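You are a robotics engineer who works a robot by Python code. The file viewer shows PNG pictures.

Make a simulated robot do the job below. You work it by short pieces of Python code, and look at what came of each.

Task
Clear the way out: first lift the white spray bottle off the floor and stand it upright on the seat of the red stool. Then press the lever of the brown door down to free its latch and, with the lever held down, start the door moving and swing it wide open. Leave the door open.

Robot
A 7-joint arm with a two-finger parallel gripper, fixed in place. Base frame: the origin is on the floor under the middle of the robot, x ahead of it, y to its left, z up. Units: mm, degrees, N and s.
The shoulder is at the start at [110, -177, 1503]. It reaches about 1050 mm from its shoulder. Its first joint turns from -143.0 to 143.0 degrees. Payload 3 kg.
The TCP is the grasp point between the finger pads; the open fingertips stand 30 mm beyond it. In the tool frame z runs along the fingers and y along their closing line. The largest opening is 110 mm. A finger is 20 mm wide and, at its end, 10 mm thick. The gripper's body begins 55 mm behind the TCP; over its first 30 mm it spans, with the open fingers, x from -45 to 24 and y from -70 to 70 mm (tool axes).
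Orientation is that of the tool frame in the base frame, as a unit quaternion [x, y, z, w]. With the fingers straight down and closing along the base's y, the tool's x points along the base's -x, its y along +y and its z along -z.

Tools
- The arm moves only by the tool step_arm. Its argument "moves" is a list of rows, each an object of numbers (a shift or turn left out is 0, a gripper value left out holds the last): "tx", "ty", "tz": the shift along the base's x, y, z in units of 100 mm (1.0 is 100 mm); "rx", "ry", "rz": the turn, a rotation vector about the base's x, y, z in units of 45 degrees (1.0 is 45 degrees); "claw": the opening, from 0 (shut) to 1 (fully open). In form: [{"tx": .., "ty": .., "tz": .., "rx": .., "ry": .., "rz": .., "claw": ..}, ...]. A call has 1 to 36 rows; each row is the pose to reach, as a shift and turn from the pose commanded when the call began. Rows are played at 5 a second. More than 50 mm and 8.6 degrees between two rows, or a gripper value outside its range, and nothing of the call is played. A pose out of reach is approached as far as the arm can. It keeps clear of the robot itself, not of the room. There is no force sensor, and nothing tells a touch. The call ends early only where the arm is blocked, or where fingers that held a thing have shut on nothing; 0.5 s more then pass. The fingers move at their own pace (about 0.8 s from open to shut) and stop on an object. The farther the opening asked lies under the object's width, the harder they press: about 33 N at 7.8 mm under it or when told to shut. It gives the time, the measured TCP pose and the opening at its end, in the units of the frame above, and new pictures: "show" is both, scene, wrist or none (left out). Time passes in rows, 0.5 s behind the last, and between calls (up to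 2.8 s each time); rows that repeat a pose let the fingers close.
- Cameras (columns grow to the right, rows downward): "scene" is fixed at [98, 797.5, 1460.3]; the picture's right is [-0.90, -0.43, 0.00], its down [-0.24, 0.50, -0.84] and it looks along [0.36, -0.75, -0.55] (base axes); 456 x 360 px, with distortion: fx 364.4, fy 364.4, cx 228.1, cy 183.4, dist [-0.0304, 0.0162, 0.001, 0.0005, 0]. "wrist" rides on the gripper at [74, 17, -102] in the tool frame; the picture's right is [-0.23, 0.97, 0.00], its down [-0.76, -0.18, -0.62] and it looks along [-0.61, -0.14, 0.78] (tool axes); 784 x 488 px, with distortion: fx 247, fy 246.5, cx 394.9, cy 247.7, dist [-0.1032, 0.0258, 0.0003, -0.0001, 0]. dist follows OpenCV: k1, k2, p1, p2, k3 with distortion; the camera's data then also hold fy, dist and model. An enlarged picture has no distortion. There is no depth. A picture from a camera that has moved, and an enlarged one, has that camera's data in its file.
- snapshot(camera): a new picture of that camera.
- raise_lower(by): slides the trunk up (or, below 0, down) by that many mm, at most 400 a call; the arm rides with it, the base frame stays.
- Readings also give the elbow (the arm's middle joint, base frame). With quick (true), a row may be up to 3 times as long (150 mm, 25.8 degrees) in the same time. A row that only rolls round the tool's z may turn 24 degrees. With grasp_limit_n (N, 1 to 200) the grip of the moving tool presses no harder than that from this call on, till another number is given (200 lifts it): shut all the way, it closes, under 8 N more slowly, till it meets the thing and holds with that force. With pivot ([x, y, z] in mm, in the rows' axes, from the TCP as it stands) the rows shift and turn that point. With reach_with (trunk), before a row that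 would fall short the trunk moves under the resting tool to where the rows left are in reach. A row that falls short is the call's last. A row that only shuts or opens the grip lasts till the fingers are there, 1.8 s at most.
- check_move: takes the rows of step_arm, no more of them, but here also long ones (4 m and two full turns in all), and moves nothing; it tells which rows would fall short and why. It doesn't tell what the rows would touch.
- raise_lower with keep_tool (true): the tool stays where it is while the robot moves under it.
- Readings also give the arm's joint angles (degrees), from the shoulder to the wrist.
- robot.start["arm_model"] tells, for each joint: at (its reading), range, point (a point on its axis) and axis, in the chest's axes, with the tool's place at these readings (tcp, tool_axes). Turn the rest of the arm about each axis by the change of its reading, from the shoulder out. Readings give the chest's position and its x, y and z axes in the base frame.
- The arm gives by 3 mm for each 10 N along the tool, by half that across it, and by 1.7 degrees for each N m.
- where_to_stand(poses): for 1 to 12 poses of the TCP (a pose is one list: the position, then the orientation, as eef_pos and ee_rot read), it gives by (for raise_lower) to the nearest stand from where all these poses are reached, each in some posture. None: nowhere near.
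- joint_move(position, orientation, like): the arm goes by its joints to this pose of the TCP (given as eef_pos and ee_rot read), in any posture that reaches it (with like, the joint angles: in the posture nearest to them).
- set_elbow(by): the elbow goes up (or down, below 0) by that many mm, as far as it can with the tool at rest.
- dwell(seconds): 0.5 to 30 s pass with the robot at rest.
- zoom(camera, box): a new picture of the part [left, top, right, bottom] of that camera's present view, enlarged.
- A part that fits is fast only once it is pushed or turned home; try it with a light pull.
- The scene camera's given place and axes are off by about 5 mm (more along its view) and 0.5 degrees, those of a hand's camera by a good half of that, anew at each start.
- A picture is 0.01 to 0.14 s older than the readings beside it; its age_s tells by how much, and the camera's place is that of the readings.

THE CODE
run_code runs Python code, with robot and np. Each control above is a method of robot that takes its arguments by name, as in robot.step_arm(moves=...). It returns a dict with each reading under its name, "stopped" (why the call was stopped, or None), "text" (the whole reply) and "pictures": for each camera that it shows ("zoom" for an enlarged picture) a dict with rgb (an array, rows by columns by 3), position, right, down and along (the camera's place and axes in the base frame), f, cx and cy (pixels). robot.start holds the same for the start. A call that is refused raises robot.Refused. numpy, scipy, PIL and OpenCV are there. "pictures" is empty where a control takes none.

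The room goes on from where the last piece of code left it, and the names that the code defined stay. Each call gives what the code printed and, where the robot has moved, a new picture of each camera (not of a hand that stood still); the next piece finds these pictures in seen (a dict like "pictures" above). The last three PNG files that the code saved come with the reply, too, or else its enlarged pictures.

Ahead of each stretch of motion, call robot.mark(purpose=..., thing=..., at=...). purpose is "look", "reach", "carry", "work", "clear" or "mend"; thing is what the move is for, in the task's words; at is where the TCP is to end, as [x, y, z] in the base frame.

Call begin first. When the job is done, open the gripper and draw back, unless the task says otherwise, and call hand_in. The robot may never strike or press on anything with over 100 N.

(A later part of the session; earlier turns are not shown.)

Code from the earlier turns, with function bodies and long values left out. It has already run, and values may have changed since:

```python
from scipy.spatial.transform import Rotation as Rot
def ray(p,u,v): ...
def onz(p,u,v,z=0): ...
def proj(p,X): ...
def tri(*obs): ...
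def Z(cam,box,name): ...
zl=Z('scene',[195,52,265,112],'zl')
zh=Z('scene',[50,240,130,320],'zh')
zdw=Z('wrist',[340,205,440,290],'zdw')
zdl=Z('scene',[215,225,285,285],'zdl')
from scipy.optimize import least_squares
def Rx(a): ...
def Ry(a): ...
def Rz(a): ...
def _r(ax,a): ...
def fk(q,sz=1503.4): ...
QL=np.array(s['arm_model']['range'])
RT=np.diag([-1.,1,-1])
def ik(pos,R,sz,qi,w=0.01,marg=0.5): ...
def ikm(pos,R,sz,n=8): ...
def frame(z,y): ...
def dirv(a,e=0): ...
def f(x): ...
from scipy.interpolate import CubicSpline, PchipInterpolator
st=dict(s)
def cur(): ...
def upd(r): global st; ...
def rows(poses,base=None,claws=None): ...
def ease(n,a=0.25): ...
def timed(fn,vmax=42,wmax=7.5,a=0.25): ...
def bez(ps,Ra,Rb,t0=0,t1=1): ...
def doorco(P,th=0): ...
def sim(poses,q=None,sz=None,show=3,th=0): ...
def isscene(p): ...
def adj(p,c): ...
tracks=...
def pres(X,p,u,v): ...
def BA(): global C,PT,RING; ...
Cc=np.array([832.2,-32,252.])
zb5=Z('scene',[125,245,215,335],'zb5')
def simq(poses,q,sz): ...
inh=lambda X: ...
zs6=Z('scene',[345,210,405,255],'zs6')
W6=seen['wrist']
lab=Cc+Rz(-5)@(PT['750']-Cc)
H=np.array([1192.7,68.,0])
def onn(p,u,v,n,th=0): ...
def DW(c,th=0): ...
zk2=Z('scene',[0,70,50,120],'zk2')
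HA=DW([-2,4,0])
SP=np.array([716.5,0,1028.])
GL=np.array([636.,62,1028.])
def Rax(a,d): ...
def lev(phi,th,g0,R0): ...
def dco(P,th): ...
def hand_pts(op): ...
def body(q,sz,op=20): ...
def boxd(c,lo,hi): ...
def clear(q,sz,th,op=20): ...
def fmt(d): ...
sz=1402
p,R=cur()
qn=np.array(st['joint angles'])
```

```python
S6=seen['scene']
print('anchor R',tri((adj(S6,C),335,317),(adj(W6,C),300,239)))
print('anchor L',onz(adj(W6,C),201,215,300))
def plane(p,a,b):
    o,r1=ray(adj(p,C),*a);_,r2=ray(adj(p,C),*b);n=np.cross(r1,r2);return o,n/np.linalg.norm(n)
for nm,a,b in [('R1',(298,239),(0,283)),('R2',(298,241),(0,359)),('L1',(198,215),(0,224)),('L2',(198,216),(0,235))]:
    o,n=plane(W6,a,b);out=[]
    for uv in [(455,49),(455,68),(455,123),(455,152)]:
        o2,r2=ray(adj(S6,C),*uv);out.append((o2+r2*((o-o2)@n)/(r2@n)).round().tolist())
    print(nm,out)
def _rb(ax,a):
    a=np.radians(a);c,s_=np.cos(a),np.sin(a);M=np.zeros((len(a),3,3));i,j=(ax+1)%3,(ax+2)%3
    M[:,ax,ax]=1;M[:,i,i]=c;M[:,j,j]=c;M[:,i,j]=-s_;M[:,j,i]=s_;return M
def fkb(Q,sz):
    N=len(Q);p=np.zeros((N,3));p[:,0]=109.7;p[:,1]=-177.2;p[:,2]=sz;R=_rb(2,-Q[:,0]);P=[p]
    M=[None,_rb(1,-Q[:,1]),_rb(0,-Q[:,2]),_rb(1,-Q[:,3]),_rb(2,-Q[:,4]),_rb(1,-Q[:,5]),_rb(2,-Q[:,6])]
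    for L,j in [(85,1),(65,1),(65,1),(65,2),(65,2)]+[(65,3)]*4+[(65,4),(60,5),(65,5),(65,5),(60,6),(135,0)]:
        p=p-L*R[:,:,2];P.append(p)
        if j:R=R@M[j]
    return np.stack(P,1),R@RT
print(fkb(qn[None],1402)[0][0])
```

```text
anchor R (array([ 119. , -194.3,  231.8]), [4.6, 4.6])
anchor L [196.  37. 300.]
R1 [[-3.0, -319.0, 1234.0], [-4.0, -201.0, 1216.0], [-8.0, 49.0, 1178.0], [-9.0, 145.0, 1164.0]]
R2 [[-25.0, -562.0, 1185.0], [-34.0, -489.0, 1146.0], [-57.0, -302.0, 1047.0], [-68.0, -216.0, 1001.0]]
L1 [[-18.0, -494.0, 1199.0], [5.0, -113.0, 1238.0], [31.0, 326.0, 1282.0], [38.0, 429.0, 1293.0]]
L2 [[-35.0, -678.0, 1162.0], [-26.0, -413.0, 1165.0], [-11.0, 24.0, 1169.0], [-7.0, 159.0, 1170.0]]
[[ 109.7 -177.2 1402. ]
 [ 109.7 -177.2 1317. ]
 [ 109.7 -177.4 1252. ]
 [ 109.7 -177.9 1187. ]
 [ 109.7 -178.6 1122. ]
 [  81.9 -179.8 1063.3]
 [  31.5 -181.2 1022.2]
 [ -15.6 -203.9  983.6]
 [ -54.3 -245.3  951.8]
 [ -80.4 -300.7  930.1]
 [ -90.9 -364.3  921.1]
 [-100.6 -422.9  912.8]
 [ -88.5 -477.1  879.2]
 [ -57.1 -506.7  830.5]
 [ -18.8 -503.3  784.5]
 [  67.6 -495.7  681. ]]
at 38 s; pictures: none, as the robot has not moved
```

```python
import time, scipy.sparse as sps
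WJ=np.array([1,3,2,4,1,3,1.])
RR=np.r_[np.linspace(60,44,14),np.linspace(60,44,13)]
def bodyb(Q,sz,op):
    P,R=fkb(Q,sz);hp=hand_pts(op)
    X=np.concatenate([P[:,1:15],(P[:,1:14]+P[:,2:15])/2,P[:,-1:]+np.einsum('nij,kj->nki',R,hp[:,:3])],1)
    return P,R,X,np.r_[RR,hp[:,3]]
def boxb(c,lo,hi):
    d=np.maximum(np.array(lo)-c,c-np.array(hi));return np.linalg.norm(np.maximum(d,0),axis=-1)+np.minimum(d.max(-1),0)
def dcob(X,th):
    a=np.radians(225-np.array(th,float))[:,None];D=X-HA;ho=doorco(HA)[0]
    return np.stack([D[...,0]*np.cos(a)+D[...,1]*np.sin(a)+ho[0],D[...,0]*np.sin(a)-D[...,1]*np.cos(a)+ho[1],D[...,2]],-1)
def dists(X,rr,th):
    c=dcob(X,th);c0=dcob(X,np.zeros(len(X)))
    return dict(door=boxb(c,[0,-42,0],[780,0,2100])-rr,
      lev=np.minimum(boxb(c,[600,0,1015],[728,78,1042]),boxb(c,[600,-120,1015],[728,-42,1042]))-rr,
      wall=boxb(c0,[783,-150,0],[3000,15,2500])-rr,
      pole=np.linalg.norm(X[...,:2],axis=-1)-rr-np.interp(X[...,2],[235,1200],[220,110]),
      bot=boxb(X,[15,-530,0],[128,-465,695])-rr)
def optim(Q0,sz,th,task,op=20,fix0=False,marg=None,it=40,wt=0.0,ws=0.3,lim=1.5):
    N=len(Q0);th=np.broadcast_to(th,(N,)).astype(float)
    def per(Q):
        P,R,X,rr=bodyb(Q,sz,op);D=dists(X,rr,th)
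        col=[np.maximum(0,m-D[k]) for k,m in marg.items()]
        return np.concatenate([task(P[:,-1],R,Q)]+col,1),np.concatenate([ws*Q*WJ,wt*P[:,-1],wt*200*R.reshape(N,9)],1)
    lo,hi=np.tile(QL[:,0]+lim,(N,1)),np.tile(QL[:,1]-lim,(N,1))
    Q=np.clip(Q0,lo,hi)
    if fix0: Q[0]=lo[0]=hi[0]=Q0[0]
    D1=sps.diags([-1.,1.],[0,1],shape=(N-1,N));D2=sps.diags([1.,-2.,1.],[0,1,2],shape=(N-2,N))
    DD=sps.kron(sps.vstack([D1,1.5*D2]),sps.eye(19)).tocsr()
    def res(Q): a,b=per(Q);return np.r_[a.ravel(),DD@b.ravel()],a,b
    r,a,b=res(Q);lam=10.
    for k in range(it):
        d=[per(Q+1e-3*np.eye(7)[j]) for j in range(7)]
        Ja=np.stack([(x[0]-a)*1e3 for x in d],-1);Jb=np.stack([(x[1]-b)*1e3 for x in d],-1)
        J=sps.vstack([sps.block_diag(list(Ja)),DD@sps.block_diag(list(Jb))]).tocsr()
        A=(J.T@J).toarray();g=J.T@r;x=Q.ravel()
        fr=~(((x<=lo.ravel()+1e-9)&(g>0))|((x>=hi.ravel()-1e-9)&(g<0)))
        ok=False
        for t in range(8):
            dx=np.zeros(N*7);dx[fr]=-np.linalg.solve(A[np.ix_(fr,fr)]+lam*np.eye(fr.sum()),g[fr])
            Qn=np.clip(Q+dx.reshape(N,7),lo,hi);rn,an,bn=res(Qn)
            if rn@rn<r@r: ok=True;break
            lam*=5
        if not ok: break
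        imp=1-(rn@rn)/(r@r);Q,r,a,b=Qn,rn,an,bn;lam/=4
        if imp<1e-4: break
    return Q,r@r
def perr(p,R,pt,Rt): return np.concatenate([p-pt,300*Rot.from_matrix(R@np.swapaxes(Rt,-1,-2)).as_rotvec()],-1)
t0=time.time()
for sz in (1300,1402,1500):
 for yo in (20,30,40):
  for TH in (35,40,45):
    RL=frame(dirv(-45+yo,0),[0,0,-1]);g0=DW(GL)
    seq=[(a,0) for a in (0,20,40)]+[(40,t) for t in range(5,TH+1,5)]+[(20,TH),(0,TH)]
    T=[lev(a,t,g0,RL) for a,t in seq];T.append((T[-1][0]-50*T[-1][1][:,2],T[-1][1]));seq.append((0,TH))
    pt=np.array([t[0] for t in T]);Rt=np.array([t[1] for t in T])
    qe,e=ikm(*T[-1],sz,4)[0]
    Q0=simq(T[::-1],qe,sz)[0][::-1]
    Q,c=optim(Q0,sz,[t for a,t in seq],lambda p,R,Q:5*perr(p,R,pt,Rt),marg=dict(door=25,pole=10),it=25)
    P,R=fkb(Q,sz);E=np.linalg.norm(perr(P[:,-1],R,pt,Rt),axis=1)
    print(sz,yo,TH,round(c),E.max().round(1),Q[0].round(),Q[-4].round(),Q[-1].round())
print(time.time()-t0)
```

```text
1300 20 35 3196 1.9 [ 10.   5.  -8.  33. 156.  18.  89.] [-35.  12. -22.  19.  55.  38. 118.] [-29.  13. -28.  15.  39.  38. 160.]
1300 20 40 916154 124.1 [ 11.   5. -12.  32. -25. -17. -98.] [-90.  36.  24. -11. -77. -36.   2.] [-94.  36.  24. -11. -88. -38.  36.]
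1300 20 45 5951857 181.2 [ -46.   33.   34.  -16. -162.  -25.   74.] [-74.  36.  11. -12. -62. -38.   6.] [-95.  31.  21.  -5. -80. -38.  21.]
1300 30 35 3758898 220.4 [  24.    4.  -34.   32.  -10.  -18. -151.] [ -11.   36.  -34.  -11.  146.   38. -169.] [ -11.    8.  -34.   10.   24.   36. -170.]
1300 30 40 31211 18.8 [  23.    4.  -34.   33.  -10.  -18. -150.] [ -28.   12.  -30.   17. -129.  -38.  -55.] [ -42.   14.  -21.   16. -131.  -38.  -23.]
1300 30 45 8099729 209.4 [-33.  31.  34. -16. -17.  26. -83.] [ -67.   36.    5.  -12.  123.   37. -170.] [ -87.   36.   16.  -12.   98.   38. -142.]
1300 40 35 110311 38.0 [  31.    4.  -34.   32.   -1.  -23. -156.] [-56.  11.  -6.  28. -96. -38. -81.] [-73.   8.   9.  27. -89. -38. -44.]
1300 40 40 117930 38.0 [  31.    4.  -34.   32.   -1.  -23. -156.] [ -46.   13.  -18.   22. -111.  -38.  -66.] [ -60.   13.   -9.   21. -115.  -35.  -32.]
1300 40 45 1302055 145.1 [  31.    4.  -34.   32.   -1.  -23. -156.] [-109.   23.   32.    5.  -48.  -38.  -35.] [-106.   19.   25.    7.  -69.  -38.   -8.]
1402 20 35 3759655 136.1 [ 123.  -22.  -34.   14. -155.   24.  -81.] [  68.  -22.  -32.    8.  -58.   30. -170.] [  59.  -14.  -34.   -2.  -43.   38. -170.]
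1402 20 40 2828077 131.6 [ -51.   26.   34.  -16. -162.  -25.   94.] [-68.  34.   8. -15. -59. -34.  19.] [-72.  33.   7. -13. -66. -38.  51.]
1402 20 45 2952848 131.6 [ -51.   26.   34.  -16. -162.  -25.   94.] [-69.  30.   6.  -9. -55. -38.   8.] [-82.  30.  12.  -8. -69. -38.  38.]
1402 30 35 6022 2.1 [  19.    2.   -6.   30.    4.  -12. -105.] [-50.   9.  -9.  22. -98. -38. -58.] [ -64.    9.   -2.   21. -101.  -38.  -21.]
1402 30 40 481531 96.6 [ 14.   2.   2.  30.  -1. -11. -84.] [-116.   15.   34.    4.  -29.  -38.  -27.] [-116.   16.   30.    4.  -51.  -38.    7.]
1402 30 45 4349543 162.3 [-44.  25.  34. -16.  -3.  28. -74.] [ -67.   33.    4.  -12.  126.   34. -166.] [ -77.   31.    8.  -10.  110.   38. -137.]
1402 40 35 6040 8.4 [  29.    2.  -11.   29.   29.  -15. -134.] [-56.   7.  -4.  26. -85. -38. -64.] [-73.   6.   6.  24. -88. -38. -27.]
1402 40 40 12942 8.4 [  29.    2.  -11.   29.   29.  -15. -134.] [-48.  11. -14.  21. -99. -38. -52.] [-68.  11.  -1.  19. -99. -38. -18.]
1402 40 45 5722638 192.7 [-104.    1.   34.  -16. -140.  -17.  156.] [-76.  36.  13. -16. -65. -30.  19.] [-66.  33.  -2. -15. -65. -36.  54.]
1500 20 35 813620 70.9 [ -58.   22.   34.  -16. -160.  -24.  105.] [-121.    9.   33.    3.  -12.  -38.  -17.] [-103.   16.   23.    2.  -51.  -38.   22.]
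1500 20 40 772434 70.9 [ -58.   22.   34.  -16. -160.  -24.  105.] [-60.  27.   1.  -9. -53. -35.  15.] [-75.  26.   7.  -7. -64. -38.  44.]
1500 20 45 1001855 70.9 [-58.  22.  34. -16.  20.  24. -75.] [ -62.   26.    1.   -5.  129.   38. -170.] [ -76.   26.    7.   -6.  118.   38. -139.]
1500 30 35 1170596 95.0 [-103.    6.   34.  -16.   48.   14.  -43.] [ -88.   31.   25.  -16.  103.   26. -156.] [ -82.   29.   14.  -16.  104.   32. -115.]
1500 30 40 1929827 121.7 [  69.   24.  -34.  -16. -162.  -27.   67.] [-30.  30. -21. -12. -45. -33.  26.] [-55.  28.  -8. -11. -62. -38.  57.]
1500 30 45 1163942 95.0 [-103.    6.   34.  -16. -132.  -14.  137.] [-60.  26.  -1.  -5. -52. -36.   9.] [-75.  25.   5.  -5. -66. -38.  40.]
1500 40 35 1104 0.4 [  9.   1.  13.  24.  33.  -3. -97.] [-59.   6.  -0.  23. -72. -38. -46.] [-74.   5.   5.  21. -83. -38.  -8.]
1500 40 40 3023521 145.0 [  66.   25.  -34.  -16. -162.  -25.   71.] [-19.  32. -32. -15. -37. -29.  29.] [-34.  29. -25. -14. -57. -37.  63.]
1500 40 45 259999 77.5 [  4.   1.  16.  24.   7.  -3. -65.] [-89.  17.  17.   7. -40. -38. -16.] [-68.  26.  -1.  -7. -69. -38.  46.]
12.908508777618408
at 38 s; pictures: none, as the robot has not moved
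```

```python
sz=1402
def report(Q,sz,th,op=20,step=1):
    th=np.broadcast_to(th,(len(Q),));P,R,X,rr=bodyb(Q,sz,op);D=dists(X,rr,th)
    for i in list(range(0,len(Q),step)):
        z=R[i,:,2];print(i,round(float(th[i])),P[i,-1].round(),'az',round(np.degrees(np.arctan2(z[1],z[0]))),'el',round(np.degrees(np.arcsin(z[2]))),Q[i].round(),fmt({k:v[i].min() for k,v in D.items()}))
qa=np.array([-64,9,-2,21,-101,-38,-21.])
def plan_push(qa,TH,uc,zc,TE,sz,nf=12,op=0):
    ths=np.r_[[TH]*nf,np.linspace(TH,TE,11)];N=len(ths)
    Qp=[];q=np.array([0,-8,0,28,qa[4],0,qa[6]])
    for t in ths[nf:]:
        tg=HA+Rz(-t)@(DW([uc,-50,zc])-HA)
        q=least_squares(lambda x:np.r_[fk(x,sz)[0][-1]-tg,0.3*(x-q)*WJ],q,bounds=(QL[:,0],QL[:,1])).x;Qp.append(q)
    Q0=np.r_[np.linspace(qa,[-20,-14,0,24,qa[4],0,qa[6]],nf//2+1)[:-1],np.linspace([-20,-14,0,24,qa[4],0,qa[6]],Qp[0],nf-nf//2+1)[:-1],Qp]
    m=(np.arange(N)>=nf)[:,None]
    def task(p,R,Q):
        c=dcob((p+22*R[:,:,2])[:,None],ths)[:,0]
        return 5*m*(c-[uc,-56,zc])
    Q,c=optim(Q0,sz,ths,task,op=op,fix0=True,marg=dict(door=np.where(m&(np.arange(53)>=27)&(np.arange(53)<35),-5,35),lev=30,pole=10,wall=40),it=80,wt=0.3)
    return Q,ths,c
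for zc in (750,850,900,1150):
    Q,ths,c=plan_push(qa,35,700,zc,85,sz);print('zc',zc,c);report(Q,sz,ths,0,2)
```

```text
zc 750 43101.66949101281
0 35 [ 515.   56. 1024.] az -50 el -2 [ -64.    9.   -2.   21. -101.  -38.  -21.] door=78 lev=-0 wall=515 pole=-16 bot=459
2 35 [504.  33. 956.] az -25 el 9 [-76.  -0.   8.  25. -85. -34. -19.] door=60 lev=40 wall=499 pole=10 bot=333
4 35 [ 440. -144.  919.] az -10 el 8 [-51. -13.   2.  32. -97. -21. -17.] door=21 lev=82 wall=356 pole=13 bot=228
6 35 [ 414. -192.  874.] az -6 el 0 [ -20.  -16.    1.   32. -102.  -10.  -19.] door=64 lev=139 wall=329 pole=15 bot=262
8 35 [ 425. -173.  817.] az 0 el -7 [ -13.  -15.    3.   30. -103.   -5.  -23.] door=50 lev=173 wall=341 pole=17 bot=259
10 35 [ 453. -159.  770.] az 14 el -15 [ -1. -12.  12.  29. -98.   1. -18.] door=35 lev=189 wall=309 pole=8 bot=230
12 35 [ 492. -123.  758.] az 39 el -21 [  6.  -7.  15.  26. -86.  13. -23.] door=2 lev=167 wall=258 pole=9 bot=206
14 45 [477.  -5. 757.] az 53 el -19 [ -6.  -6.   9.  26. -96.  15. -22.] door=2 lev=169 wall=351 pole=19 bot=231
16 55 [478. 118. 756.] az 56 el -16 [ -26.   -4.    3.   24. -104.   10.  -21.] door=3 lev=172 wall=447 pole=32 bot=272
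18 65 [500. 238. 756.] az 57 el -15 [ -37.    1.   -1.   20. -108.    7.  -22.] door=4 lev=174 wall=510 pole=11 bot=338
20 75 [542. 354. 757.] az 57 el -18 [ -41.    8.   -4.   12. -113.    4.  -22.] door=4 lev=166 wall=517 pole=23 bot=435
22 85 [590. 445. 776.] az 52 el -33 [ -52.   21.   -0.   -1. -111.   -0.  -17.] door=26 lev=127 wall=517 pole=28 bot=558
zc 850 19813.15663912246
0 35 [ 515.   56. 1024.] az -50 el -2 [ -64.    9.   -2.   21. -101.  -38.  -21.] door=78 lev=-0 wall=515 pole=-16 bot=459
2 35 [483.  28. 937.] az -21 el 0 [-82.  -3.  12.  28. -69. -38. -12.] door=64 lev=41 wall=463 pole=11 bot=314
4 35 [ 444. -144.  876.] az -4 el 0 [-64. -16.  21.  33. -61. -32.  14.] door=24 lev=116 wall=358 pole=38 bot=221
6 35 [ 458. -198.  845.] az 4 el -5 [-24. -16.  30.  31. -63. -18.  29.] door=58 lev=132 wall=303 pole=37 bot=225
8 35 [ 492. -183.  839.] az 15 el -11 [ -2. -12.  30.  30. -61.  -5.  25.] door=47 lev=108 wall=262 pole=10 bot=228
10 35 [ 509. -165.  844.] az 31 el -13 [  6.  -8.  28.  29. -50.   6.  15.] door=50 lev=92 wall=228 pole=5 bot=219
12 35 [ 495. -125.  854.] az 47 el -10 [  6.  -7.  26.  27. -46.  12.  10.] door=5 lev=87 wall=238 pole=10 bot=210
14 45 [477.  -6. 852.] az 55 el -6 [-12.  -7.  20.  27. -55.  10.  10.] door=5 lev=88 wall=339 pole=23 bot=212
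16 55 [478. 116. 851.] az 59 el -3 [-32.  -5.  12.  26. -68.   7.  13.] door=6 lev=88 wall=419 pole=37 bot=244
18 65 [500. 237. 851.] az 61 el -2 [-46.  -0.   8.  22. -79.   5.  15.] door=6 lev=88 wall=468 pole=33 bot=312
20 75 [543. 352. 852.] az 61 el -6 [-53.   7.   5.  16. -84.   4.  14.] door=5 lev=83 wall=512 pole=20 bot=408
22 85 [604. 459. 856.] az 59 el -16 [-52.  17.   2.   6. -84.   4.   5.] door=5 lev=67 wall=517 pole=26 bot=538
zc 900 19892.169874491494
0 35 [ 515.   56. 1024.] az -50 el -2 [ -64.    9.   -2.   21. -101.  -38.  -21.] door=78 lev=-0 wall=515 pole=-16 bot=459
2 35 [481.  29. 939.] az -21 el 1 [-83.  -3.  13.  28. -70. -38. -12.] door=64 lev=42 wall=462 pole=10 bot=314
4 35 [ 445. -144.  885.] az -4 el 2 [-65. -16.  22.  33. -62. -32.  14.] door=24 lev=114 wall=354 pole=38 bot=223
6 35 [ 464. -194.  862.] az 4 el -2 [-24. -16.  31.  31. -65. -19.  30.] door=53 lev=121 wall=299 pole=37 bot=228
8 35 [ 504. -177.  866.] az 16 el -8 [ -1. -11.  31.  31. -64.  -6.  27.] door=42 lev=85 wall=256 pole=9 bot=232
10 35 [ 519. -161.  884.] az 32 el -9 [ 11.  -8.  29.  30. -52.   6.  16.] door=49 lev=58 wall=221 pole=4 bot=226
12 35 [ 496. -125.  902.] az 48 el -6 [ 13.  -6.  28.  29. -45.  13.  11.] door=5 lev=44 wall=235 pole=7 bot=221
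14 45 [477.  -6. 901.] az 57 el -2 [ -7.  -7.  22.  29. -53.  10.  12.] door=5 lev=47 wall=336 pole=19 bot=221
16 55 [479. 116. 900.] az 61 el 1 [-31.  -5.  16.  28. -64.   6.  14.] door=6 lev=48 wall=406 pole=36 bot=244
18 65 [501. 236. 899.] az 63 el 2 [-48.  -0.  12.  24. -72.   4.  15.] door=6 lev=48 wall=444 pole=34 bot=309
20 75 [544. 352. 900.] az 63 el -1 [-56.   6.   9.  18. -76.   5.  11.] door=6 lev=46 wall=495 pole=20 bot=403
22 85 [604. 458. 903.] az 62 el -9 [-54.  16.   4.   8. -76.   5.  -3.] door=5 lev=32 wall=517 pole=22 bot=527
zc 1150 17925.69447780258
0 35 [ 515.   56. 1024.] az -50 el -2 [ -64.    9.   -2.   21. -101.  -38.  -21.] door=78 lev=-0 wall=515 pole=-16 bot=459
2 35 [487.  23. 960.] az -30 el 22 [-84.  -0.  11.  21. -90. -38.  -9.] door=54 lev=32 wall=492 pole=18 bot=338
4 35 [421.  -5. 975.] az -11 el 41 [ -90.   -7.   11.   23. -105.  -37.  -12.] door=31 lev=29 wall=424 pole=4 bot=262
6 35 [ 366.  -68. 1010.] az 12 el 51 [ -69.  -12.    9.   26. -130.  -31.   -6.] door=29 lev=81 wall=409 pole=38 bot=194
8 35 [ 385. -141. 1051.] az 35 el 52 [ -19.  -13.   24.   27. -140.  -25.   23.] door=31 lev=80 wall=346 pole=33 bot=200
10 35 [ 449. -171. 1105.] az 53 el 43 [   7.   -7.   33.   28. -151.  -22.   48.] door=40 lev=38 wall=262 pole=9 bot=232
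12 35 [ 501. -126. 1139.] az 61 el 32 [   8.   -2.   34.   29. -162.  -17.   59.] door=2 lev=17 wall=245 pole=23 bot=269
14 45 [ 480.   -5. 1140.] az 63 el 26 [   1.   -3.   34.   34. -162.   -9.   51.] door=3 lev=27 wall=321 pole=23 bot=278
16 55 [ 481.  117. 1142.] az 64 el 23 [ -22.   -2.   28.   34. -162.   -1.   38.] door=4 lev=30 wall=348 pole=32 bot=294
18 65 [ 501.  238. 1143.] az 62 el 20 [ -45.    2.   20.   31. -162.    4.   23.] door=5 lev=34 wall=405 pole=31 bot=339
20 75 [ 543.  353. 1144.] az 59 el 17 [ -58.    8.   14.   25. -162.    5.    8.] door=6 lev=39 wall=484 pole=18 bot=425
22 85 [ 602.  460. 1145.] az 54 el 13 [ -61.   15.    8.   16. -162.    2.   -6.] door=6 lev=47 wall=517 pole=9 bot=525
at 38 s; pictures: none, as the robot has not moved
```

```python
p,R=cur();qn=np.array(st['joint angles'])
def spline_fn(Ps,Rs):
    Ps=np.array(Ps);Rr=Rot.from_matrix(np.array(Rs))
    d=np.r_[0,np.cumsum(np.hypot(np.linalg.norm(np.diff(Ps,axis=0),axis=1),200*(Rr[1:]*Rr[:-1].inv()).magnitude()))];d/=d[-1]
    qs=Rr.as_quat()
    for i in range(1,len(qs)):
        if qs[i]@qs[i-1]<0: qs[i]*=-1
    a,b=CubicSpline(d,Ps,bc_type='natural'),CubicSpline(d,qs,bc_type='natural')
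    return lambda t:(a(t),Rot.from_quat(b(t)).as_matrix())
plans={}
for yo in (22,28):
    RL=frame(dirv(-45+yo,0),[0,0,1]);g0=DW(GL);pre=g0-85*RL[:,2]
    qe,e=ik(pre,RL,sz,[14,2,2,30,0,-11,94]);N=14
    m=np.zeros((N,1));m[-1]=1;m1=np.zeros((N,1));m1[2]=1
    Q,c=optim(np.linspace(qn,qe,N),sz,0,lambda p_,R_,Q:np.c_[5*m*perr(p_,R_,pre,RL),m1*(p_-(p+[8,0,85]))],op=70,fix0=True,marg=dict(door=40,wall=40,pole=10,bot=np.r_[-50,0,[45]*(N-2)][:,None]),it=80,wt=0.4,lim=4)
    print(yo,c);report(Q,sz,0,70)
    P,Rr=fkb(Q,sz);P=P[:,-1];P[0]=p;Rr[0]=R;P[-1]=pre;Rr[-1]=RL
    ps,tt=timed(spline_fn(P,Rr));plans[yo]=(ps,tt)
    rest=[(g0,RL)]+[lev(a,0,g0,RL) for a in (40,)]+[lev(40,t,g0,RL) for t in (10,20,28,32,35)]+[lev(0,35,g0,RL)]
    print(len(ps),robot.check_move(moves=rows(ps+rest))['text'][:250])
```

```text
22 15718.237677673751
0 0 [  68. -496.  681.] az 5 el -50 [ 89.   0.  25.  19.  90. -31.  74.] door=550 lev=505 wall=332 pole=-0 bot=-5
1 0 [  72. -501.  724.] az 8 el -47 [ 92.   1.  27.  20.  95. -33.  72.] door=541 lev=503 wall=323 pole=6 bot=4
2 0 [  88. -505.  764.] az 9 el -45 [ 93.   1.  28.  22. 100. -34.  73.] door=522 lev=502 wall=307 pole=8 bot=41
3 0 [ 131. -513.  795.] az 9 el -43 [ 92.   1.  28.  24. 104. -33.  75.] door=477 lev=502 wall=270 pole=9 bot=69
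4 0 [ 188. -518.  820.] az 8 el -41 [ 89.   1.  28.  26. 106. -31.  78.] door=419 lev=457 wall=226 pole=9 bot=107
5 0 [ 251. -519.  842.] az 5 el -39 [ 84.   0.  28.  28. 106. -28.  81.] door=356 lev=398 wall=181 pole=9 bot=136
6 0 [ 316. -513.  862.] az 1 el -36 [ 79.  -0.  28.  29. 103. -25.  85.] door=290 lev=337 wall=140 pole=9 bot=172
7 0 [ 379. -501.  880.] az -3 el -33 [ 72.  -1.  27.  31.  94. -21.  89.] door=225 lev=271 wall=104 pole=9 bot=216
8 0 [ 440. -484.  897.] az -7 el -28 [ 63.  -2.  25.  32.  81. -18.  95.] door=164 lev=207 wall=76 pole=9 bot=235
9 0 [ 495. -461.  915.] az -11 el -23 [ 52.  -2.  22.  33.  63. -15. 102.] door=108 lev=146 wall=56 pole=8 bot=228
10 0 [ 543. -432.  933.] az -14 el -17 [ 41.  -3.  18.  33.  41. -14. 109.] door=69 lev=86 wall=48 pole=7 bot=223
11 0 [ 580. -397.  954.] az -18 el -11 [ 29.  -3.  13.  33.  16. -13. 114.] door=66 lev=29 wall=56 pole=8 bot=232
12 0 [ 609. -353.  986.] az -21 el -4 [ 16.  -3.   6.  33.  -8. -13. 115.] door=82 lev=4 wall=100 pole=10 bot=264
13 0 [ 628. -306. 1022.] az -23 el 1 [  5.  -2.  -0.  33. -30. -13. 114.] door=106 lev=35 wall=152 pole=4 bot=303
24 every row is in reach
28 17811.785910795476
0 0 [  68. -496.  681.] az 5 el -50 [ 89.   0.  25.  19.  90. -31.  74.] door=550 lev=505 wall=332 pole=-0 bot=-5
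1 0 [  72. -501.  724.] az 8 el -47 [ 91.   1.  27.  20.  95. -33.  72.] door=541 lev=503 wall=323 pole=6 bot=4
2 0 [  87. -504.  764.] az 9 el -44 [ 93.   1.  28.  21. 101. -34.  71.] door=522 lev=502 wall=308 pole=8 bot=41
3 0 [ 128. -511.  796.] az 9 el -42 [ 92.   1.  28.  23. 105. -34.  73.] door=479 lev=502 wall=274 pole=9 bot=69
4 0 [ 182. -515.  822.] az 8 el -40 [ 89.   1.  29.  25. 108. -32.  75.] door=424 lev=466 wall=232 pole=9 bot=106
5 0 [ 242. -515.  846.] az 6 el -37 [ 85.   1.  29.  27. 110. -29.  77.] door=363 lev=406 wall=190 pole=9 bot=135
6 0 [ 304. -509.  867.] az 4 el -34 [ 80.  -0.  28.  29. 108. -25.  80.] door=300 lev=341 wall=151 pole=9 bot=168
7 0 [ 365. -498.  887.] az 0 el -31 [ 74.  -1.  28.  31. 102. -22.  83.] door=237 lev=276 wall=117 pole=9 bot=210
8 0 [ 424. -481.  906.] az -3 el -27 [ 67.  -2.  26.  32.  92. -18.  87.] door=177 lev=212 wall=90 pole=9 bot=240
9 0 [ 479. -460.  924.] az -6 el -22 [ 57.  -2.  24.  33.  78. -15.  92.] door=123 lev=150 wall=70 pole=9 bot=232
10 0 [ 528. -432.  942.] az -9 el -16 [ 46.  -3.  20.  33.  58. -13.  98.] door=82 lev=89 wall=59 pole=7 bot=224
11 0 [ 569. -400.  960.] az -12 el -10 [ 35.  -3.  15.  33.  36. -12. 102.] door=72 lev=33 wall=60 pole=7 bot=224
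12 0 [ 602. -360.  987.] az -14 el -4 [ 23.  -3.   9.  33.  12. -12. 105.] door=83 lev=5 wall=95 pole=10 bot=244
13 0 [ 627. -316. 1019.] az -17 el 2 [ 12.  -3.   3.  33. -11. -11. 106.] door=100 lev=29 wall=144 pole=9 bot=280
23 every row is in reach
at 38 s; pictures: scene, wrist
```

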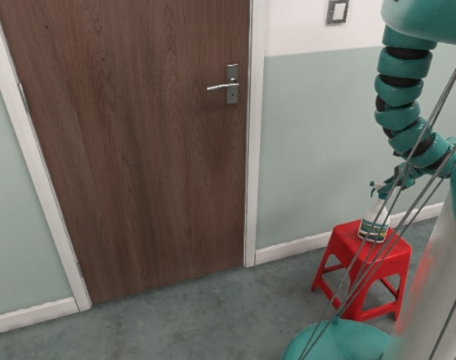

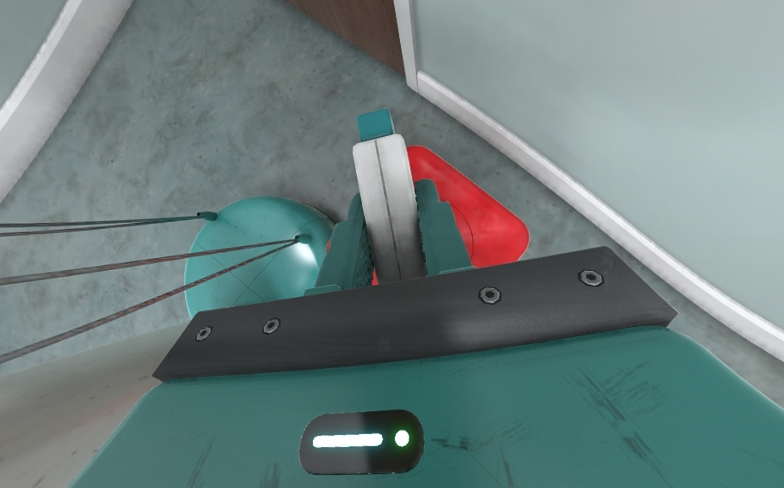

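```python
yo=20
RL=frame(dirv(-45+yo,0),[0,0,1]);g0=DW(GL);pre=g0-85*RL[:,2]+[0,0,-3]
qe,e=ik(pre,RL,sz,[14,2,2,30,0,-11,94]);N=16
m=np.zeros((N,1));m[-1]=1;m1=np.zeros((N,1));m1[2]=1
Q,c=optim(np.linspace(qn,qe,N),sz,0,lambda p_,R_,Q:np.c_[10*m*perr(p_,R_,pre,RL),2*m1*(p_-(p+[5,0,90]))],op=70,fix0=True,marg=dict(door=90,wall=110,lev=np.r_[[90]*(N-2),55,20][:,None],pole=0,bot=np.r_[-50,0,[50]*(N-2)][:,None]),it=80,wt=0.4,lim=2)
report(Q,sz,0,70)
P,Rr=fkb(Q,sz);P=P[:,-1];P[0]=p;Rr[0]=R;P[-1]=pre;Rr[-1]=RL
ps,tt=timed(spline_fn(P,Rr))
rest=[(g0,RL)]+[lev(a,0,g0,RL) for a in (40,)]+[lev(40,t,g0,RL) for t in (10,20,28,32,35)]+[lev(0,35,g0,RL)]
rest.append((rest[-1][0]-55*rest[-1][1][:,2],rest[-1][1]))
print(len(ps),robot.check_move(moves=rows(ps+rest))['text'][:250])
```

```text
0 0 [  68. -496.  681.] az 5 el -50 [ 89.   0.  25.  19.  90. -31.  74.] door=550 lev=505 wall=332 pole=-0 bot=-5
1 0 [  66. -497.  728.] az 8 el -50 [ 93.   1.  28.  21.  95. -33.  75.] door=548 lev=504 wall=331 pole=-1 bot=9
2 0 [  75. -498.  768.] az 9 el -50 [ 95.   1.  30.  23. 100. -34.  77.] door=536 lev=503 wall=322 pole=-1 bot=46
3 0 [ 110. -500.  793.] az 10 el -49 [ 94.   1.  31.  25. 103. -33.  80.] door=498 lev=504 wall=295 pole=-1 bot=68
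4 0 [ 159. -500.  811.] az 10 el -49 [ 92.   0.  31.  27. 105. -31.  84.] door=447 lev=463 wall=260 pole=-2 bot=87
5 0 [ 213. -495.  823.] az 8 el -49 [ 87.  -0.  32.  29. 105. -29.  88.] door=391 lev=409 wall=224 pole=-2 bot=120
6 0 [ 269. -485.  832.] az 5 el -49 [ 82.  -1.  33.  31. 103. -26.  93.] door=333 lev=353 wall=192 pole=-2 bot=145
7 0 [ 324. -470.  840.] az 0 el -47 [ 76.  -2.  34.  33.  97. -22.  99.] door=275 lev=300 wall=163 pole=-1 bot=173
8 0 [ 376. -452.  846.] az -4 el -44 [ 69.  -3.  34.  34.  87. -19. 107.] door=222 lev=251 wall=140 pole=-0 bot=208
9 0 [ 425. -431.  853.] az -8 el -41 [ 59.  -3.  34.  35.  74. -17. 116.] door=175 lev=212 wall=122 pole=-2 bot=243
10 0 [ 467. -407.  860.] az -11 el -36 [ 49.  -4.  33.  35.  56. -15. 128.] door=140 lev=179 wall=111 pole=-3 bot=263
11 0 [ 502. -381.  871.] az -14 el -30 [ 38.  -6.  31.  35.  34. -15. 139.] door=124 lev=141 wall=108 pole=-3 bot=251
12 0 [ 529. -353.  889.] az -17 el -23 [ 27.  -6.  25.  35.  12. -15. 144.] door=127 lev=108 wall=114 pole=-2 bot=241
13 0 [ 553. -327.  920.] az -20 el -16 [ 16.  -7.  20.  35.  -7. -17. 144.] door=133 lev=79 wall=130 pole=4 bot=241
14 0 [ 584. -311.  969.] az -22 el -8 [  7.  -5.  15.  35. -22. -18. 142.] door=128 lev=50 wall=143 pole=14 bot=250
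15 0 [ 622. -302. 1025.] az -25 el 0 [  0.  -3.  12.  34. -33. -18. 138.] door=113 lev=41 wall=155 pole=24 bot=258
24 every row is in reach
at 38 s; pictures: scene, wrist
```

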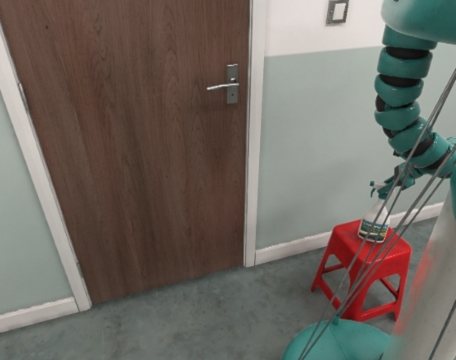

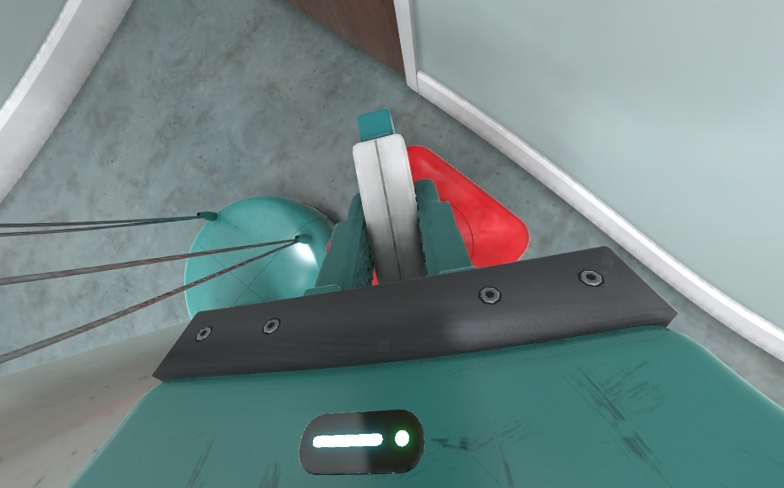

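```python
Preach,Rreach=P.copy(),Rr.copy()
ps1,_=timed(spline_fn(P[:3],Rr[:3]),vmax=32)
robot.mark(purpose='clear',thing='white spray bottle',at=P[2].round().tolist())
r=upd(robot.step_arm(moves=[{'claw':0.62}]+rows(ps1)))
zs8=Z('scene',[335,150,425,260],'zs8')
```

```text
{'stopped': None, 'time_s': 40.1, 'eef_pos': [74.4, -497.5, 766.2], 'ee_rot': [0.93, 0.127, 0.344, -0.008], 'gripper_width': 67.9, 'joint angles': [97.5, 1.1, 28.5, 23.6, 97.5, -34.2, 77.4], 'elbow': [-100.5, -304.6, 971.7], 'trunk travel left (down, up)': [-710.0, 180.0], 'chest position': [-1.6, -2.5, 1316.7]}
zs8 (360, 456, 3) 1183.0 -267.8 109.4
at 40 s; pictures: scene, wrist, zs8.png
```

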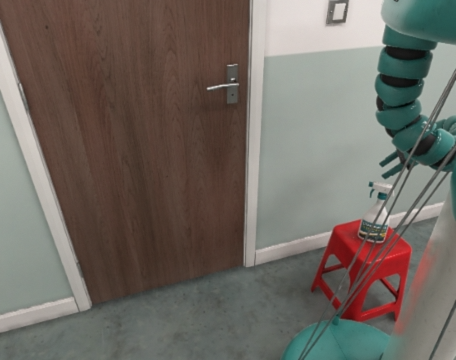

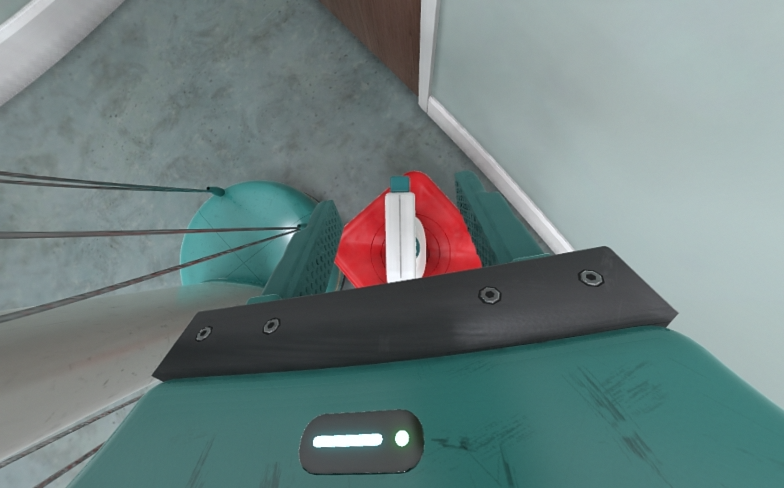

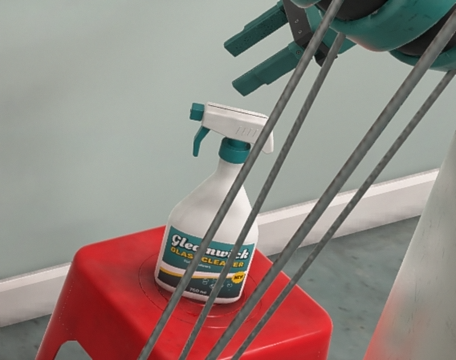

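```python
p,R=cur();P=Preach[2:].copy();Rr=Rreach[2:].copy();P[0]=p;Rr[0]=R
ps,tt=timed(spline_fn(P,Rr))
c=robot.check_move(moves=rows(ps+rest))['text'];print(len(ps),c[:250])
if 'every row' in c:
    robot.mark(purpose='reach',thing='lever of the brown door',at=g0.round().tolist())
    r=upd(robot.step_arm(moves=rows(ps),show='wrist'))
    W7=r['pictures']['wrist']
    print(proj(adj(W7,C),[PT[k] for k in ('key','pbl','pbr','tip','bend')]))
    zl2=Z('scene',[190,45,290,125],'zl2')
    zl2w=Z('wrist',[320,140,520,280],'zl2w')
```

```text
22 every row is in reach
{'stopped': None, 'time_s': 45.0, 'eef_pos': [624.5, -301.8, 1026.4], 'ee_rot': [0.596, 0.38, 0.381, 0.595], 'gripper_width': 67.9, 'joint angles': [1.4, -2.4, 6.2, 33.7, -33.5, -16.1, 127.4], 'elbow': [225.8, -212.8, 911.5], 'trunk travel left (down, up)': [-710.0, 180.0], 'chest position': [2.4, -2.1, 1319.0]}
[[367.6 256.2]
 [334.7 244.8]
 [343.9 276.1]
 [383.7 130.8]
 [409.1 199.3]]
zl2 (360, 456, 3) 1623.1 174.8 620.1
zl2w (488, 784, 3) 824.5 301.9 377.4
at 45 s; pictures: scene, wrist, zl2.png, zl2w.png
```

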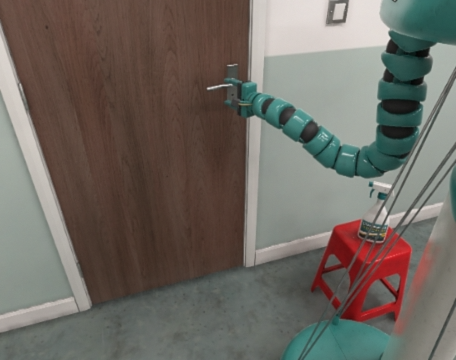

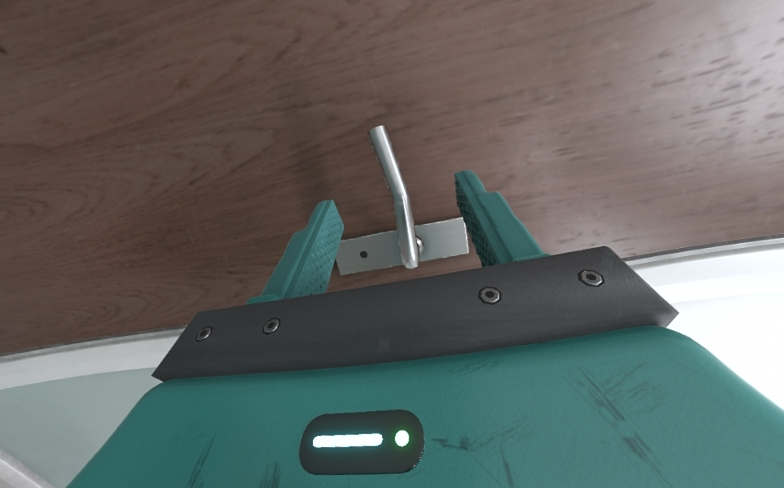

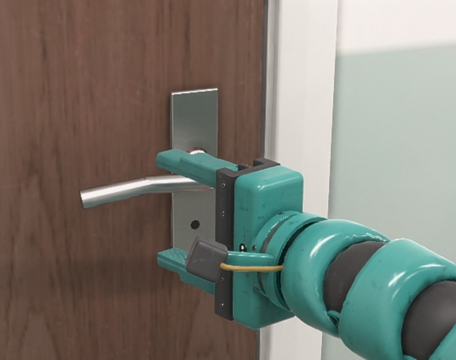

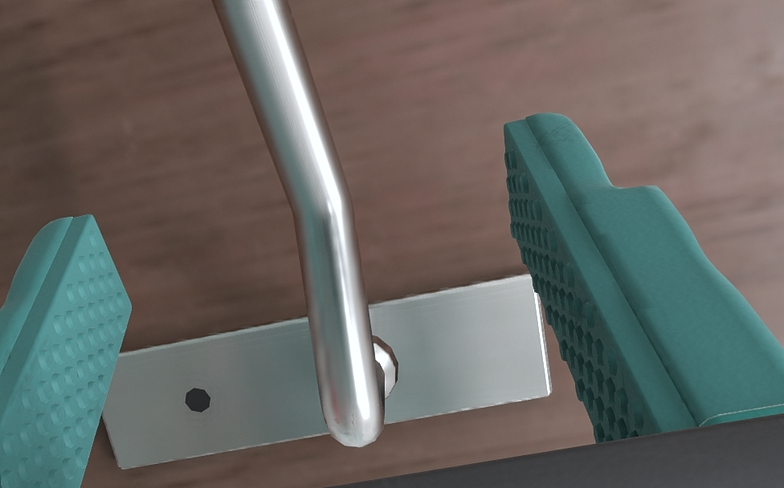

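```python
tracks.pop('k1');tracks.pop('k2')
tracks['key'].append((zl2w,198,400));tracks['pbr'].append((zl2w,120,468));tracks['bend'].append((zl2w,321,204));tracks['tip'].append((W7,376.5,128))
tracks['ptr']=[(zl,273,76),(zl2w,550,395)];tracks['ptl']=[(zl,213,82),(zl2w,531,274)]
tracks['corner']=[(zl,267,197),(zl2w,354,420)]
BA()
for k in ('key','pbl','pbr','ptl','ptr','tip','bend','corner','skirt','skirt2','dfoot'): print(k,doorco(PT[k]))
nk=doorco(PT['key'])[0,1]
print('rose',doorco(onn(zl,244,173,nk+2)),'rose top',doorco(onn(zl2w,398,368,nk+2)))
print('dia',np.linalg.norm(onn(zl2w,307,300,60)-onn(zl2w,366,292,60)))
print('door edge',doorco([onn(W7,100,339,0),onn(W7,660,251,0)]))
```

```text
cost 8.347256387140764 177 C [-0.41, 2.26, 5.18, -0.01, -0.44, 0.1, 1.6, 3.62, 8.03, 0.05, -0.0, -0.15] ring [  68.2 -501.1  420.8   75.2   54.9]
seam_f [839.7   5.6 269. ] [0.2, 0.5, 0.5]
seam_r [828.2 -60.1 264.8] [0.2, 0.5, 0.6]
nozzle [839.4  24.6 262. ] [0.0, 0.0]
trig [832.4   8.4 201.3] [0.2, 0.2]
750 [802.2 -28.5  17.7] [0.6, 0.6]
key [ 685.4 -436.7  968.1] [0.3, 0.1, 0.4]
pbl [ 700.7 -424.7  933.6] [0.3, 0.3]
pbr [ 673.2 -453.6  933.4] [0.6, 0.1, 0.7]
tip [ 732.9 -321.9 1018.6] [0.3, 0.2, 0.4]
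bend [ 686.2 -352.3 1027. ] [0.5, 0.6, 1.1]
skirt [1231.7  118.6   -0.2] [0.6, 0.6]
dfoot [1191.6   68.3   16.8] [0.3, 0.3]
sfoot [ 265.5 -482.3   -0.3] [0.2, 0.2]
skirt2 [ 592.  -524.2    0.4] [0.0, 0.0]
skirt2t [ 591.3 -524.1   87.2] [0.2, 0.2]
ptr [ 672.6 -452.  1081.1] [0.2, 0.2]
ptl [ 702.  -425.4 1080.6] [0.3, 0.3]
corner [ 652.4 -400.2 1022.7] [0.0, 0.0]
key [[715.6   1.9 968.1]]
pbl [[696.3  -0.5 933.6]]
pbr [[736.1  -1.5 933.4]]
ptl [[ 695.9   -1.9 1080.6]]
ptr [[ 735.5    0.1 1081.1]]
tip [[ 600.8   49.4 1018.6]]
bend [[ 655.4   60.9 1027. ]]
corner [[ 713.1   51.  1022.7]]
skirt [[-63.3   8.2  -0.2]]
skirt2 [[843.5   6.    0.4]]
dfoot [[ 0.5  1.  16.8]]
rose [[ 714.7    3.9 1023.4]] rose top [[ 716.4    3.9 1035.2]]
dia 14.385489221624523
door edge [[ 779.5    0.   494.3]
 [ 772.8    0.  1290.3]]
at 45 s; pictures: none, as the robot has not moved
```

```python
SP=np.array([715.6,0,1024.5]);GL=np.array([633.,55,1024.]);g0=DW(GL)
RL=Rax(dirv(135),7)@frame(dirv(-25,0),[0,0,1])
p,R=cur()
ps,tt=timed(bez([p,g0],R,RL),vmax=24)
rest=[lev(a,0,g0,RL) for a in (20,40,)]+[lev(40,t,g0,RL) for t in (5,10,15,20,24,28,32,35)]+[lev(a,35,g0,RL) for a in (20,0)]
rest.append((rest[-1][0]-55*rest[-1][1][:,2],rest[-1][1]))
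print(robot.check_move(moves=rows(ps+rest))['text'][:250])
robot.mark(purpose='reach',thing='lever of the brown door',at=g0.round().tolist())
r=upd(robot.step_arm(moves=rows(ps,claws=[0.62-0.17*t for t in tt]),show='wrist'));print(g0)
W8=r['pictures']['wrist'];print(proj(adj(W8,C),[PT[k] for k in ('key','tip','bend')]))
zl3=Z('scene',[175,50,265,125],'zl3')
```

```text
every row is in reach
{'stopped': None, 'time_s': 47.4, 'eef_pos': [703.3, -339.4, 1023.2], 'ee_rot': [0.586, 0.422, 0.335, 0.605], 'gripper_width': 48.9, 'joint angles': [1.8, 2.3, 10.9, 29.3, -25.0, -15.9, 124.3], 'elbow': [302.7, -255.5, 930.2], 'trunk travel left (down, up)': [-710.0, 180.0], 'chest position': [2.8, -2.2, 1319.2]}
[ 706.2 -340.7 1024. ]
[[341.3 313.7]
 [378.3 159.2]
 [404.  275. ]]
zl3 (360, 456, 3) 1732.6 266.7 637.7
at 47 s; pictures: scene, wrist, zl3.png
```

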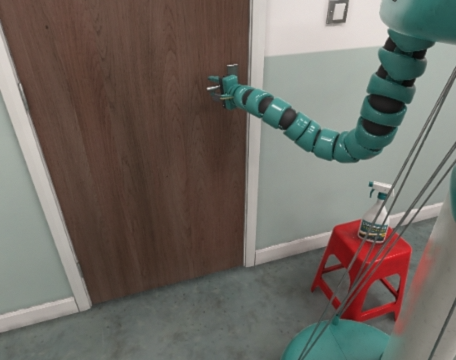

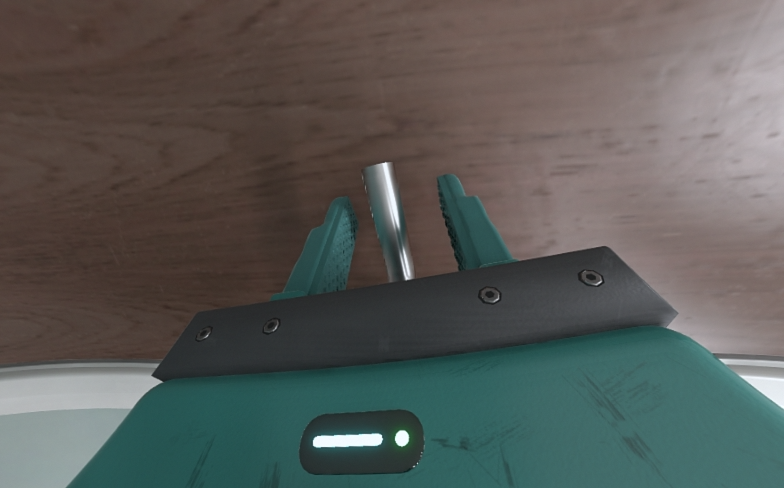

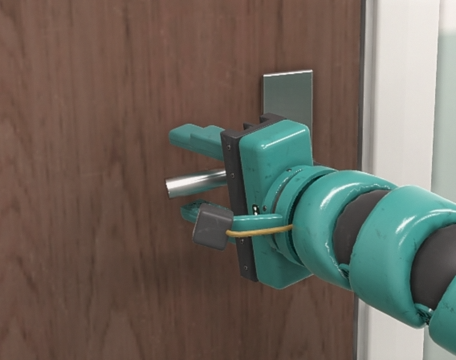

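```python
p,R=cur();g0=(g0+p)/2
r=upd(robot.step_arm(moves=[{'claw':0}]))
cmd=(g0,RL)
def dev(phi,th):
    p,R=cur();print('dev tool axes',cmd[1].T@(p-cmd[0]),'rot',cmd[1].T@np.degrees(Rot.from_matrix(R@cmd[1].T).as_rotvec()),'door co',dco(p,th)-dco(cmd[0],th))
dev(0,0)
if 8<st['gripper_width']<22:
    ps=[lev(a,0,g0,RL) for a in (3,9,15,21,26,30)]
    robot.mark(purpose='work',thing='lever of the brown door',at=lev(38,0,g0,RL)[0].round().tolist())
    r=upd(robot.step_arm(moves=rows(ps,base=cmd)));cmd=ps[-1];dev(30,0)
    zl4=Z('scene',[185,55,275,130],'zl4')
```

```text
{'stopped': None, 'time_s': 48.6, 'eef_pos': [704.1, -340.4, 1019.3], 'ee_rot': [0.589, 0.425, 0.33, 0.602], 'gripper_width': 15.7, 'joint angles': [1.7, 2.2, 11.1, 29.5, -24.4, -16.3, 123.9], 'elbow': [299.5, -255.9, 934.4], 'trunk travel left (down, up)': [-710.0, 180.0], 'chest position': [2.4, -3.7, 1317.1]}
dev tool axes [-0.1 -4.4 -0.3] rot [ 0.9 -0.2 -0.5] door co [[ 0.7  0.2 -4.3]]
{'stopped': None, 'time_s': 50.2, 'eef_pos': [695.6, -347.8, 981.0], 'ee_rot': [0.519, 0.576, 0.146, 0.615], 'gripper_width': 15.7, 'joint angles': [-4.9, 1.5, 21.7, 29.2, -13.9, -20.9, 111.4], 'elbow': [296.1, -297.8, 958.9], 'trunk travel left (down, up)': [-710.0, 180.0], 'chest position': [2.8, -3.5, 1316.7]}
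dev tool axes [ 0.9 -1.7 -0.7] rot [-0.3 -0.   0.7] door co [[ 0.5  1.  -1.7]]
zl4 (360, 456, 3) 1734.5 218.9 614.1
at 50 s; pictures: scene, wrist, zl4.png
```

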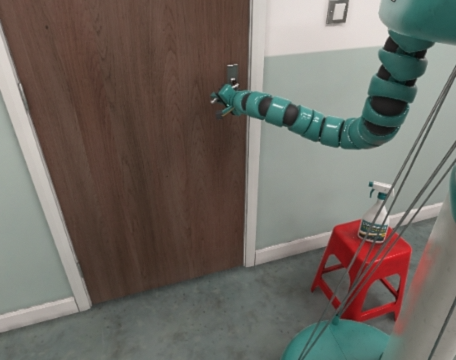

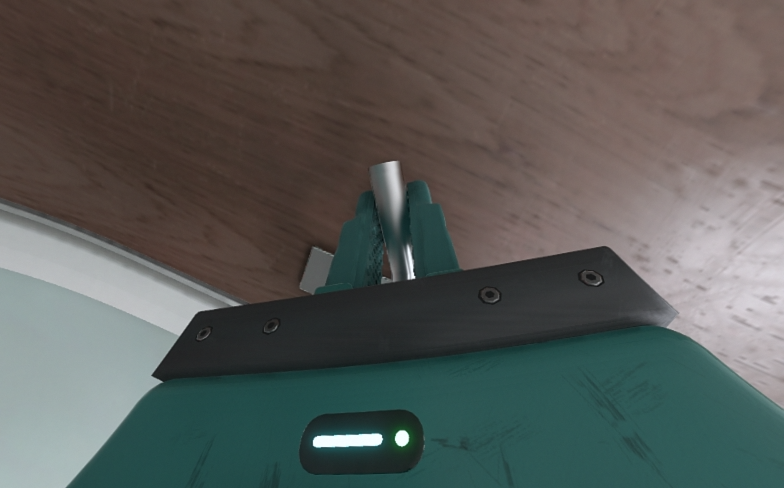

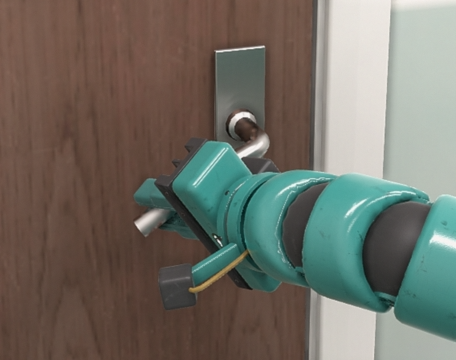

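```python
def levang(z,u,v,th=0):
    c=doorco(onn(z,u,v,50))[0];return np.degrees(np.arctan2(SP[2]-c[2],SP[0]-c[0]))
print(levang(zl,92,223),levang(zl4,139,228))
ps=[lev(a,0,g0,RL) for a in (34,37)]
r=upd(robot.step_arm(moves=rows(ps,base=cmd)));cmd=ps[-1];dev(37,0)
zl5=Z('scene',[185,55,275,130],'zl5')
```

```text
2.7565165131886578 29.78423800913899
{'stopped': None, 'time_s': 51.0, 'eef_pos': [694.0, -350.8, 972.1], 'ee_rot': [0.497, 0.609, 0.097, 0.61], 'gripper_width': 15.7, 'joint angles': [-6.2, 1.3, 23.8, 29.1, -11.2, -21.9, 107.4], 'elbow': [297.0, -298.4, 968.1], 'trunk travel left (down, up)': [-710.0, 180.0], 'chest position': [4.3, -1.9, 1318.4]}
dev tool axes [ 2.8 -0.4  1. ] rot [-0.1  0.1  0.4] door co [[-1.9  0.  -2.3]]
zl5 (360, 456, 3) 1734.5 218.9 614.1
at 51 s; pictures: scene, wrist, zl5.png
```

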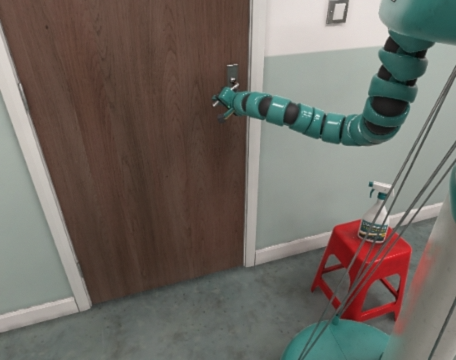

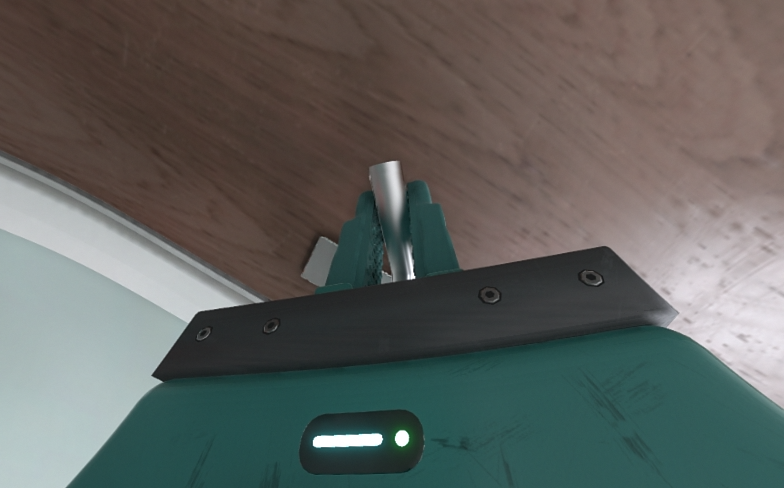

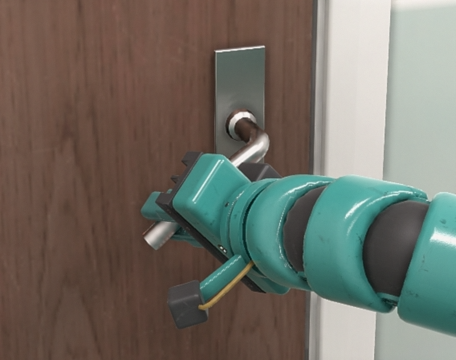

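```python
print(levang(zl5,149,242)-levang(zl,92,223))
ps=[lev(a,0,g0,RL) for a in (41,44)]
r=upd(robot.step_arm(moves=rows(ps,base=cmd)));cmd=ps[-1];dev(44,0)
zl6=Z('scene',[185,55,275,130],'zl6')
```

```text
34.22637403415731
{'stopped': None, 'time_s': 51.7, 'eef_pos': [689.6, -354.9, 965.3], 'ee_rot': [0.475, 0.635, 0.058, 0.606], 'gripper_width': 16.0, 'joint angles': [-7.2, 1.1, 25.5, 29.0, -9.2, -22.6, 104.2], 'elbow': [295.5, -308.4, 969.8], 'trunk travel left (down, up)': [-710.0, 180.0], 'chest position': [4.5, -1.9, 1318.4]}
dev tool axes [2.7 0.9 0.7] rot [-0.8  0.2  1.3] door co [[-2.4  0.2 -1.6]]
zl6 (360, 456, 3) 1734.5 218.9 614.1
at 52 s; pictures: scene, wrist, zl6.png
```

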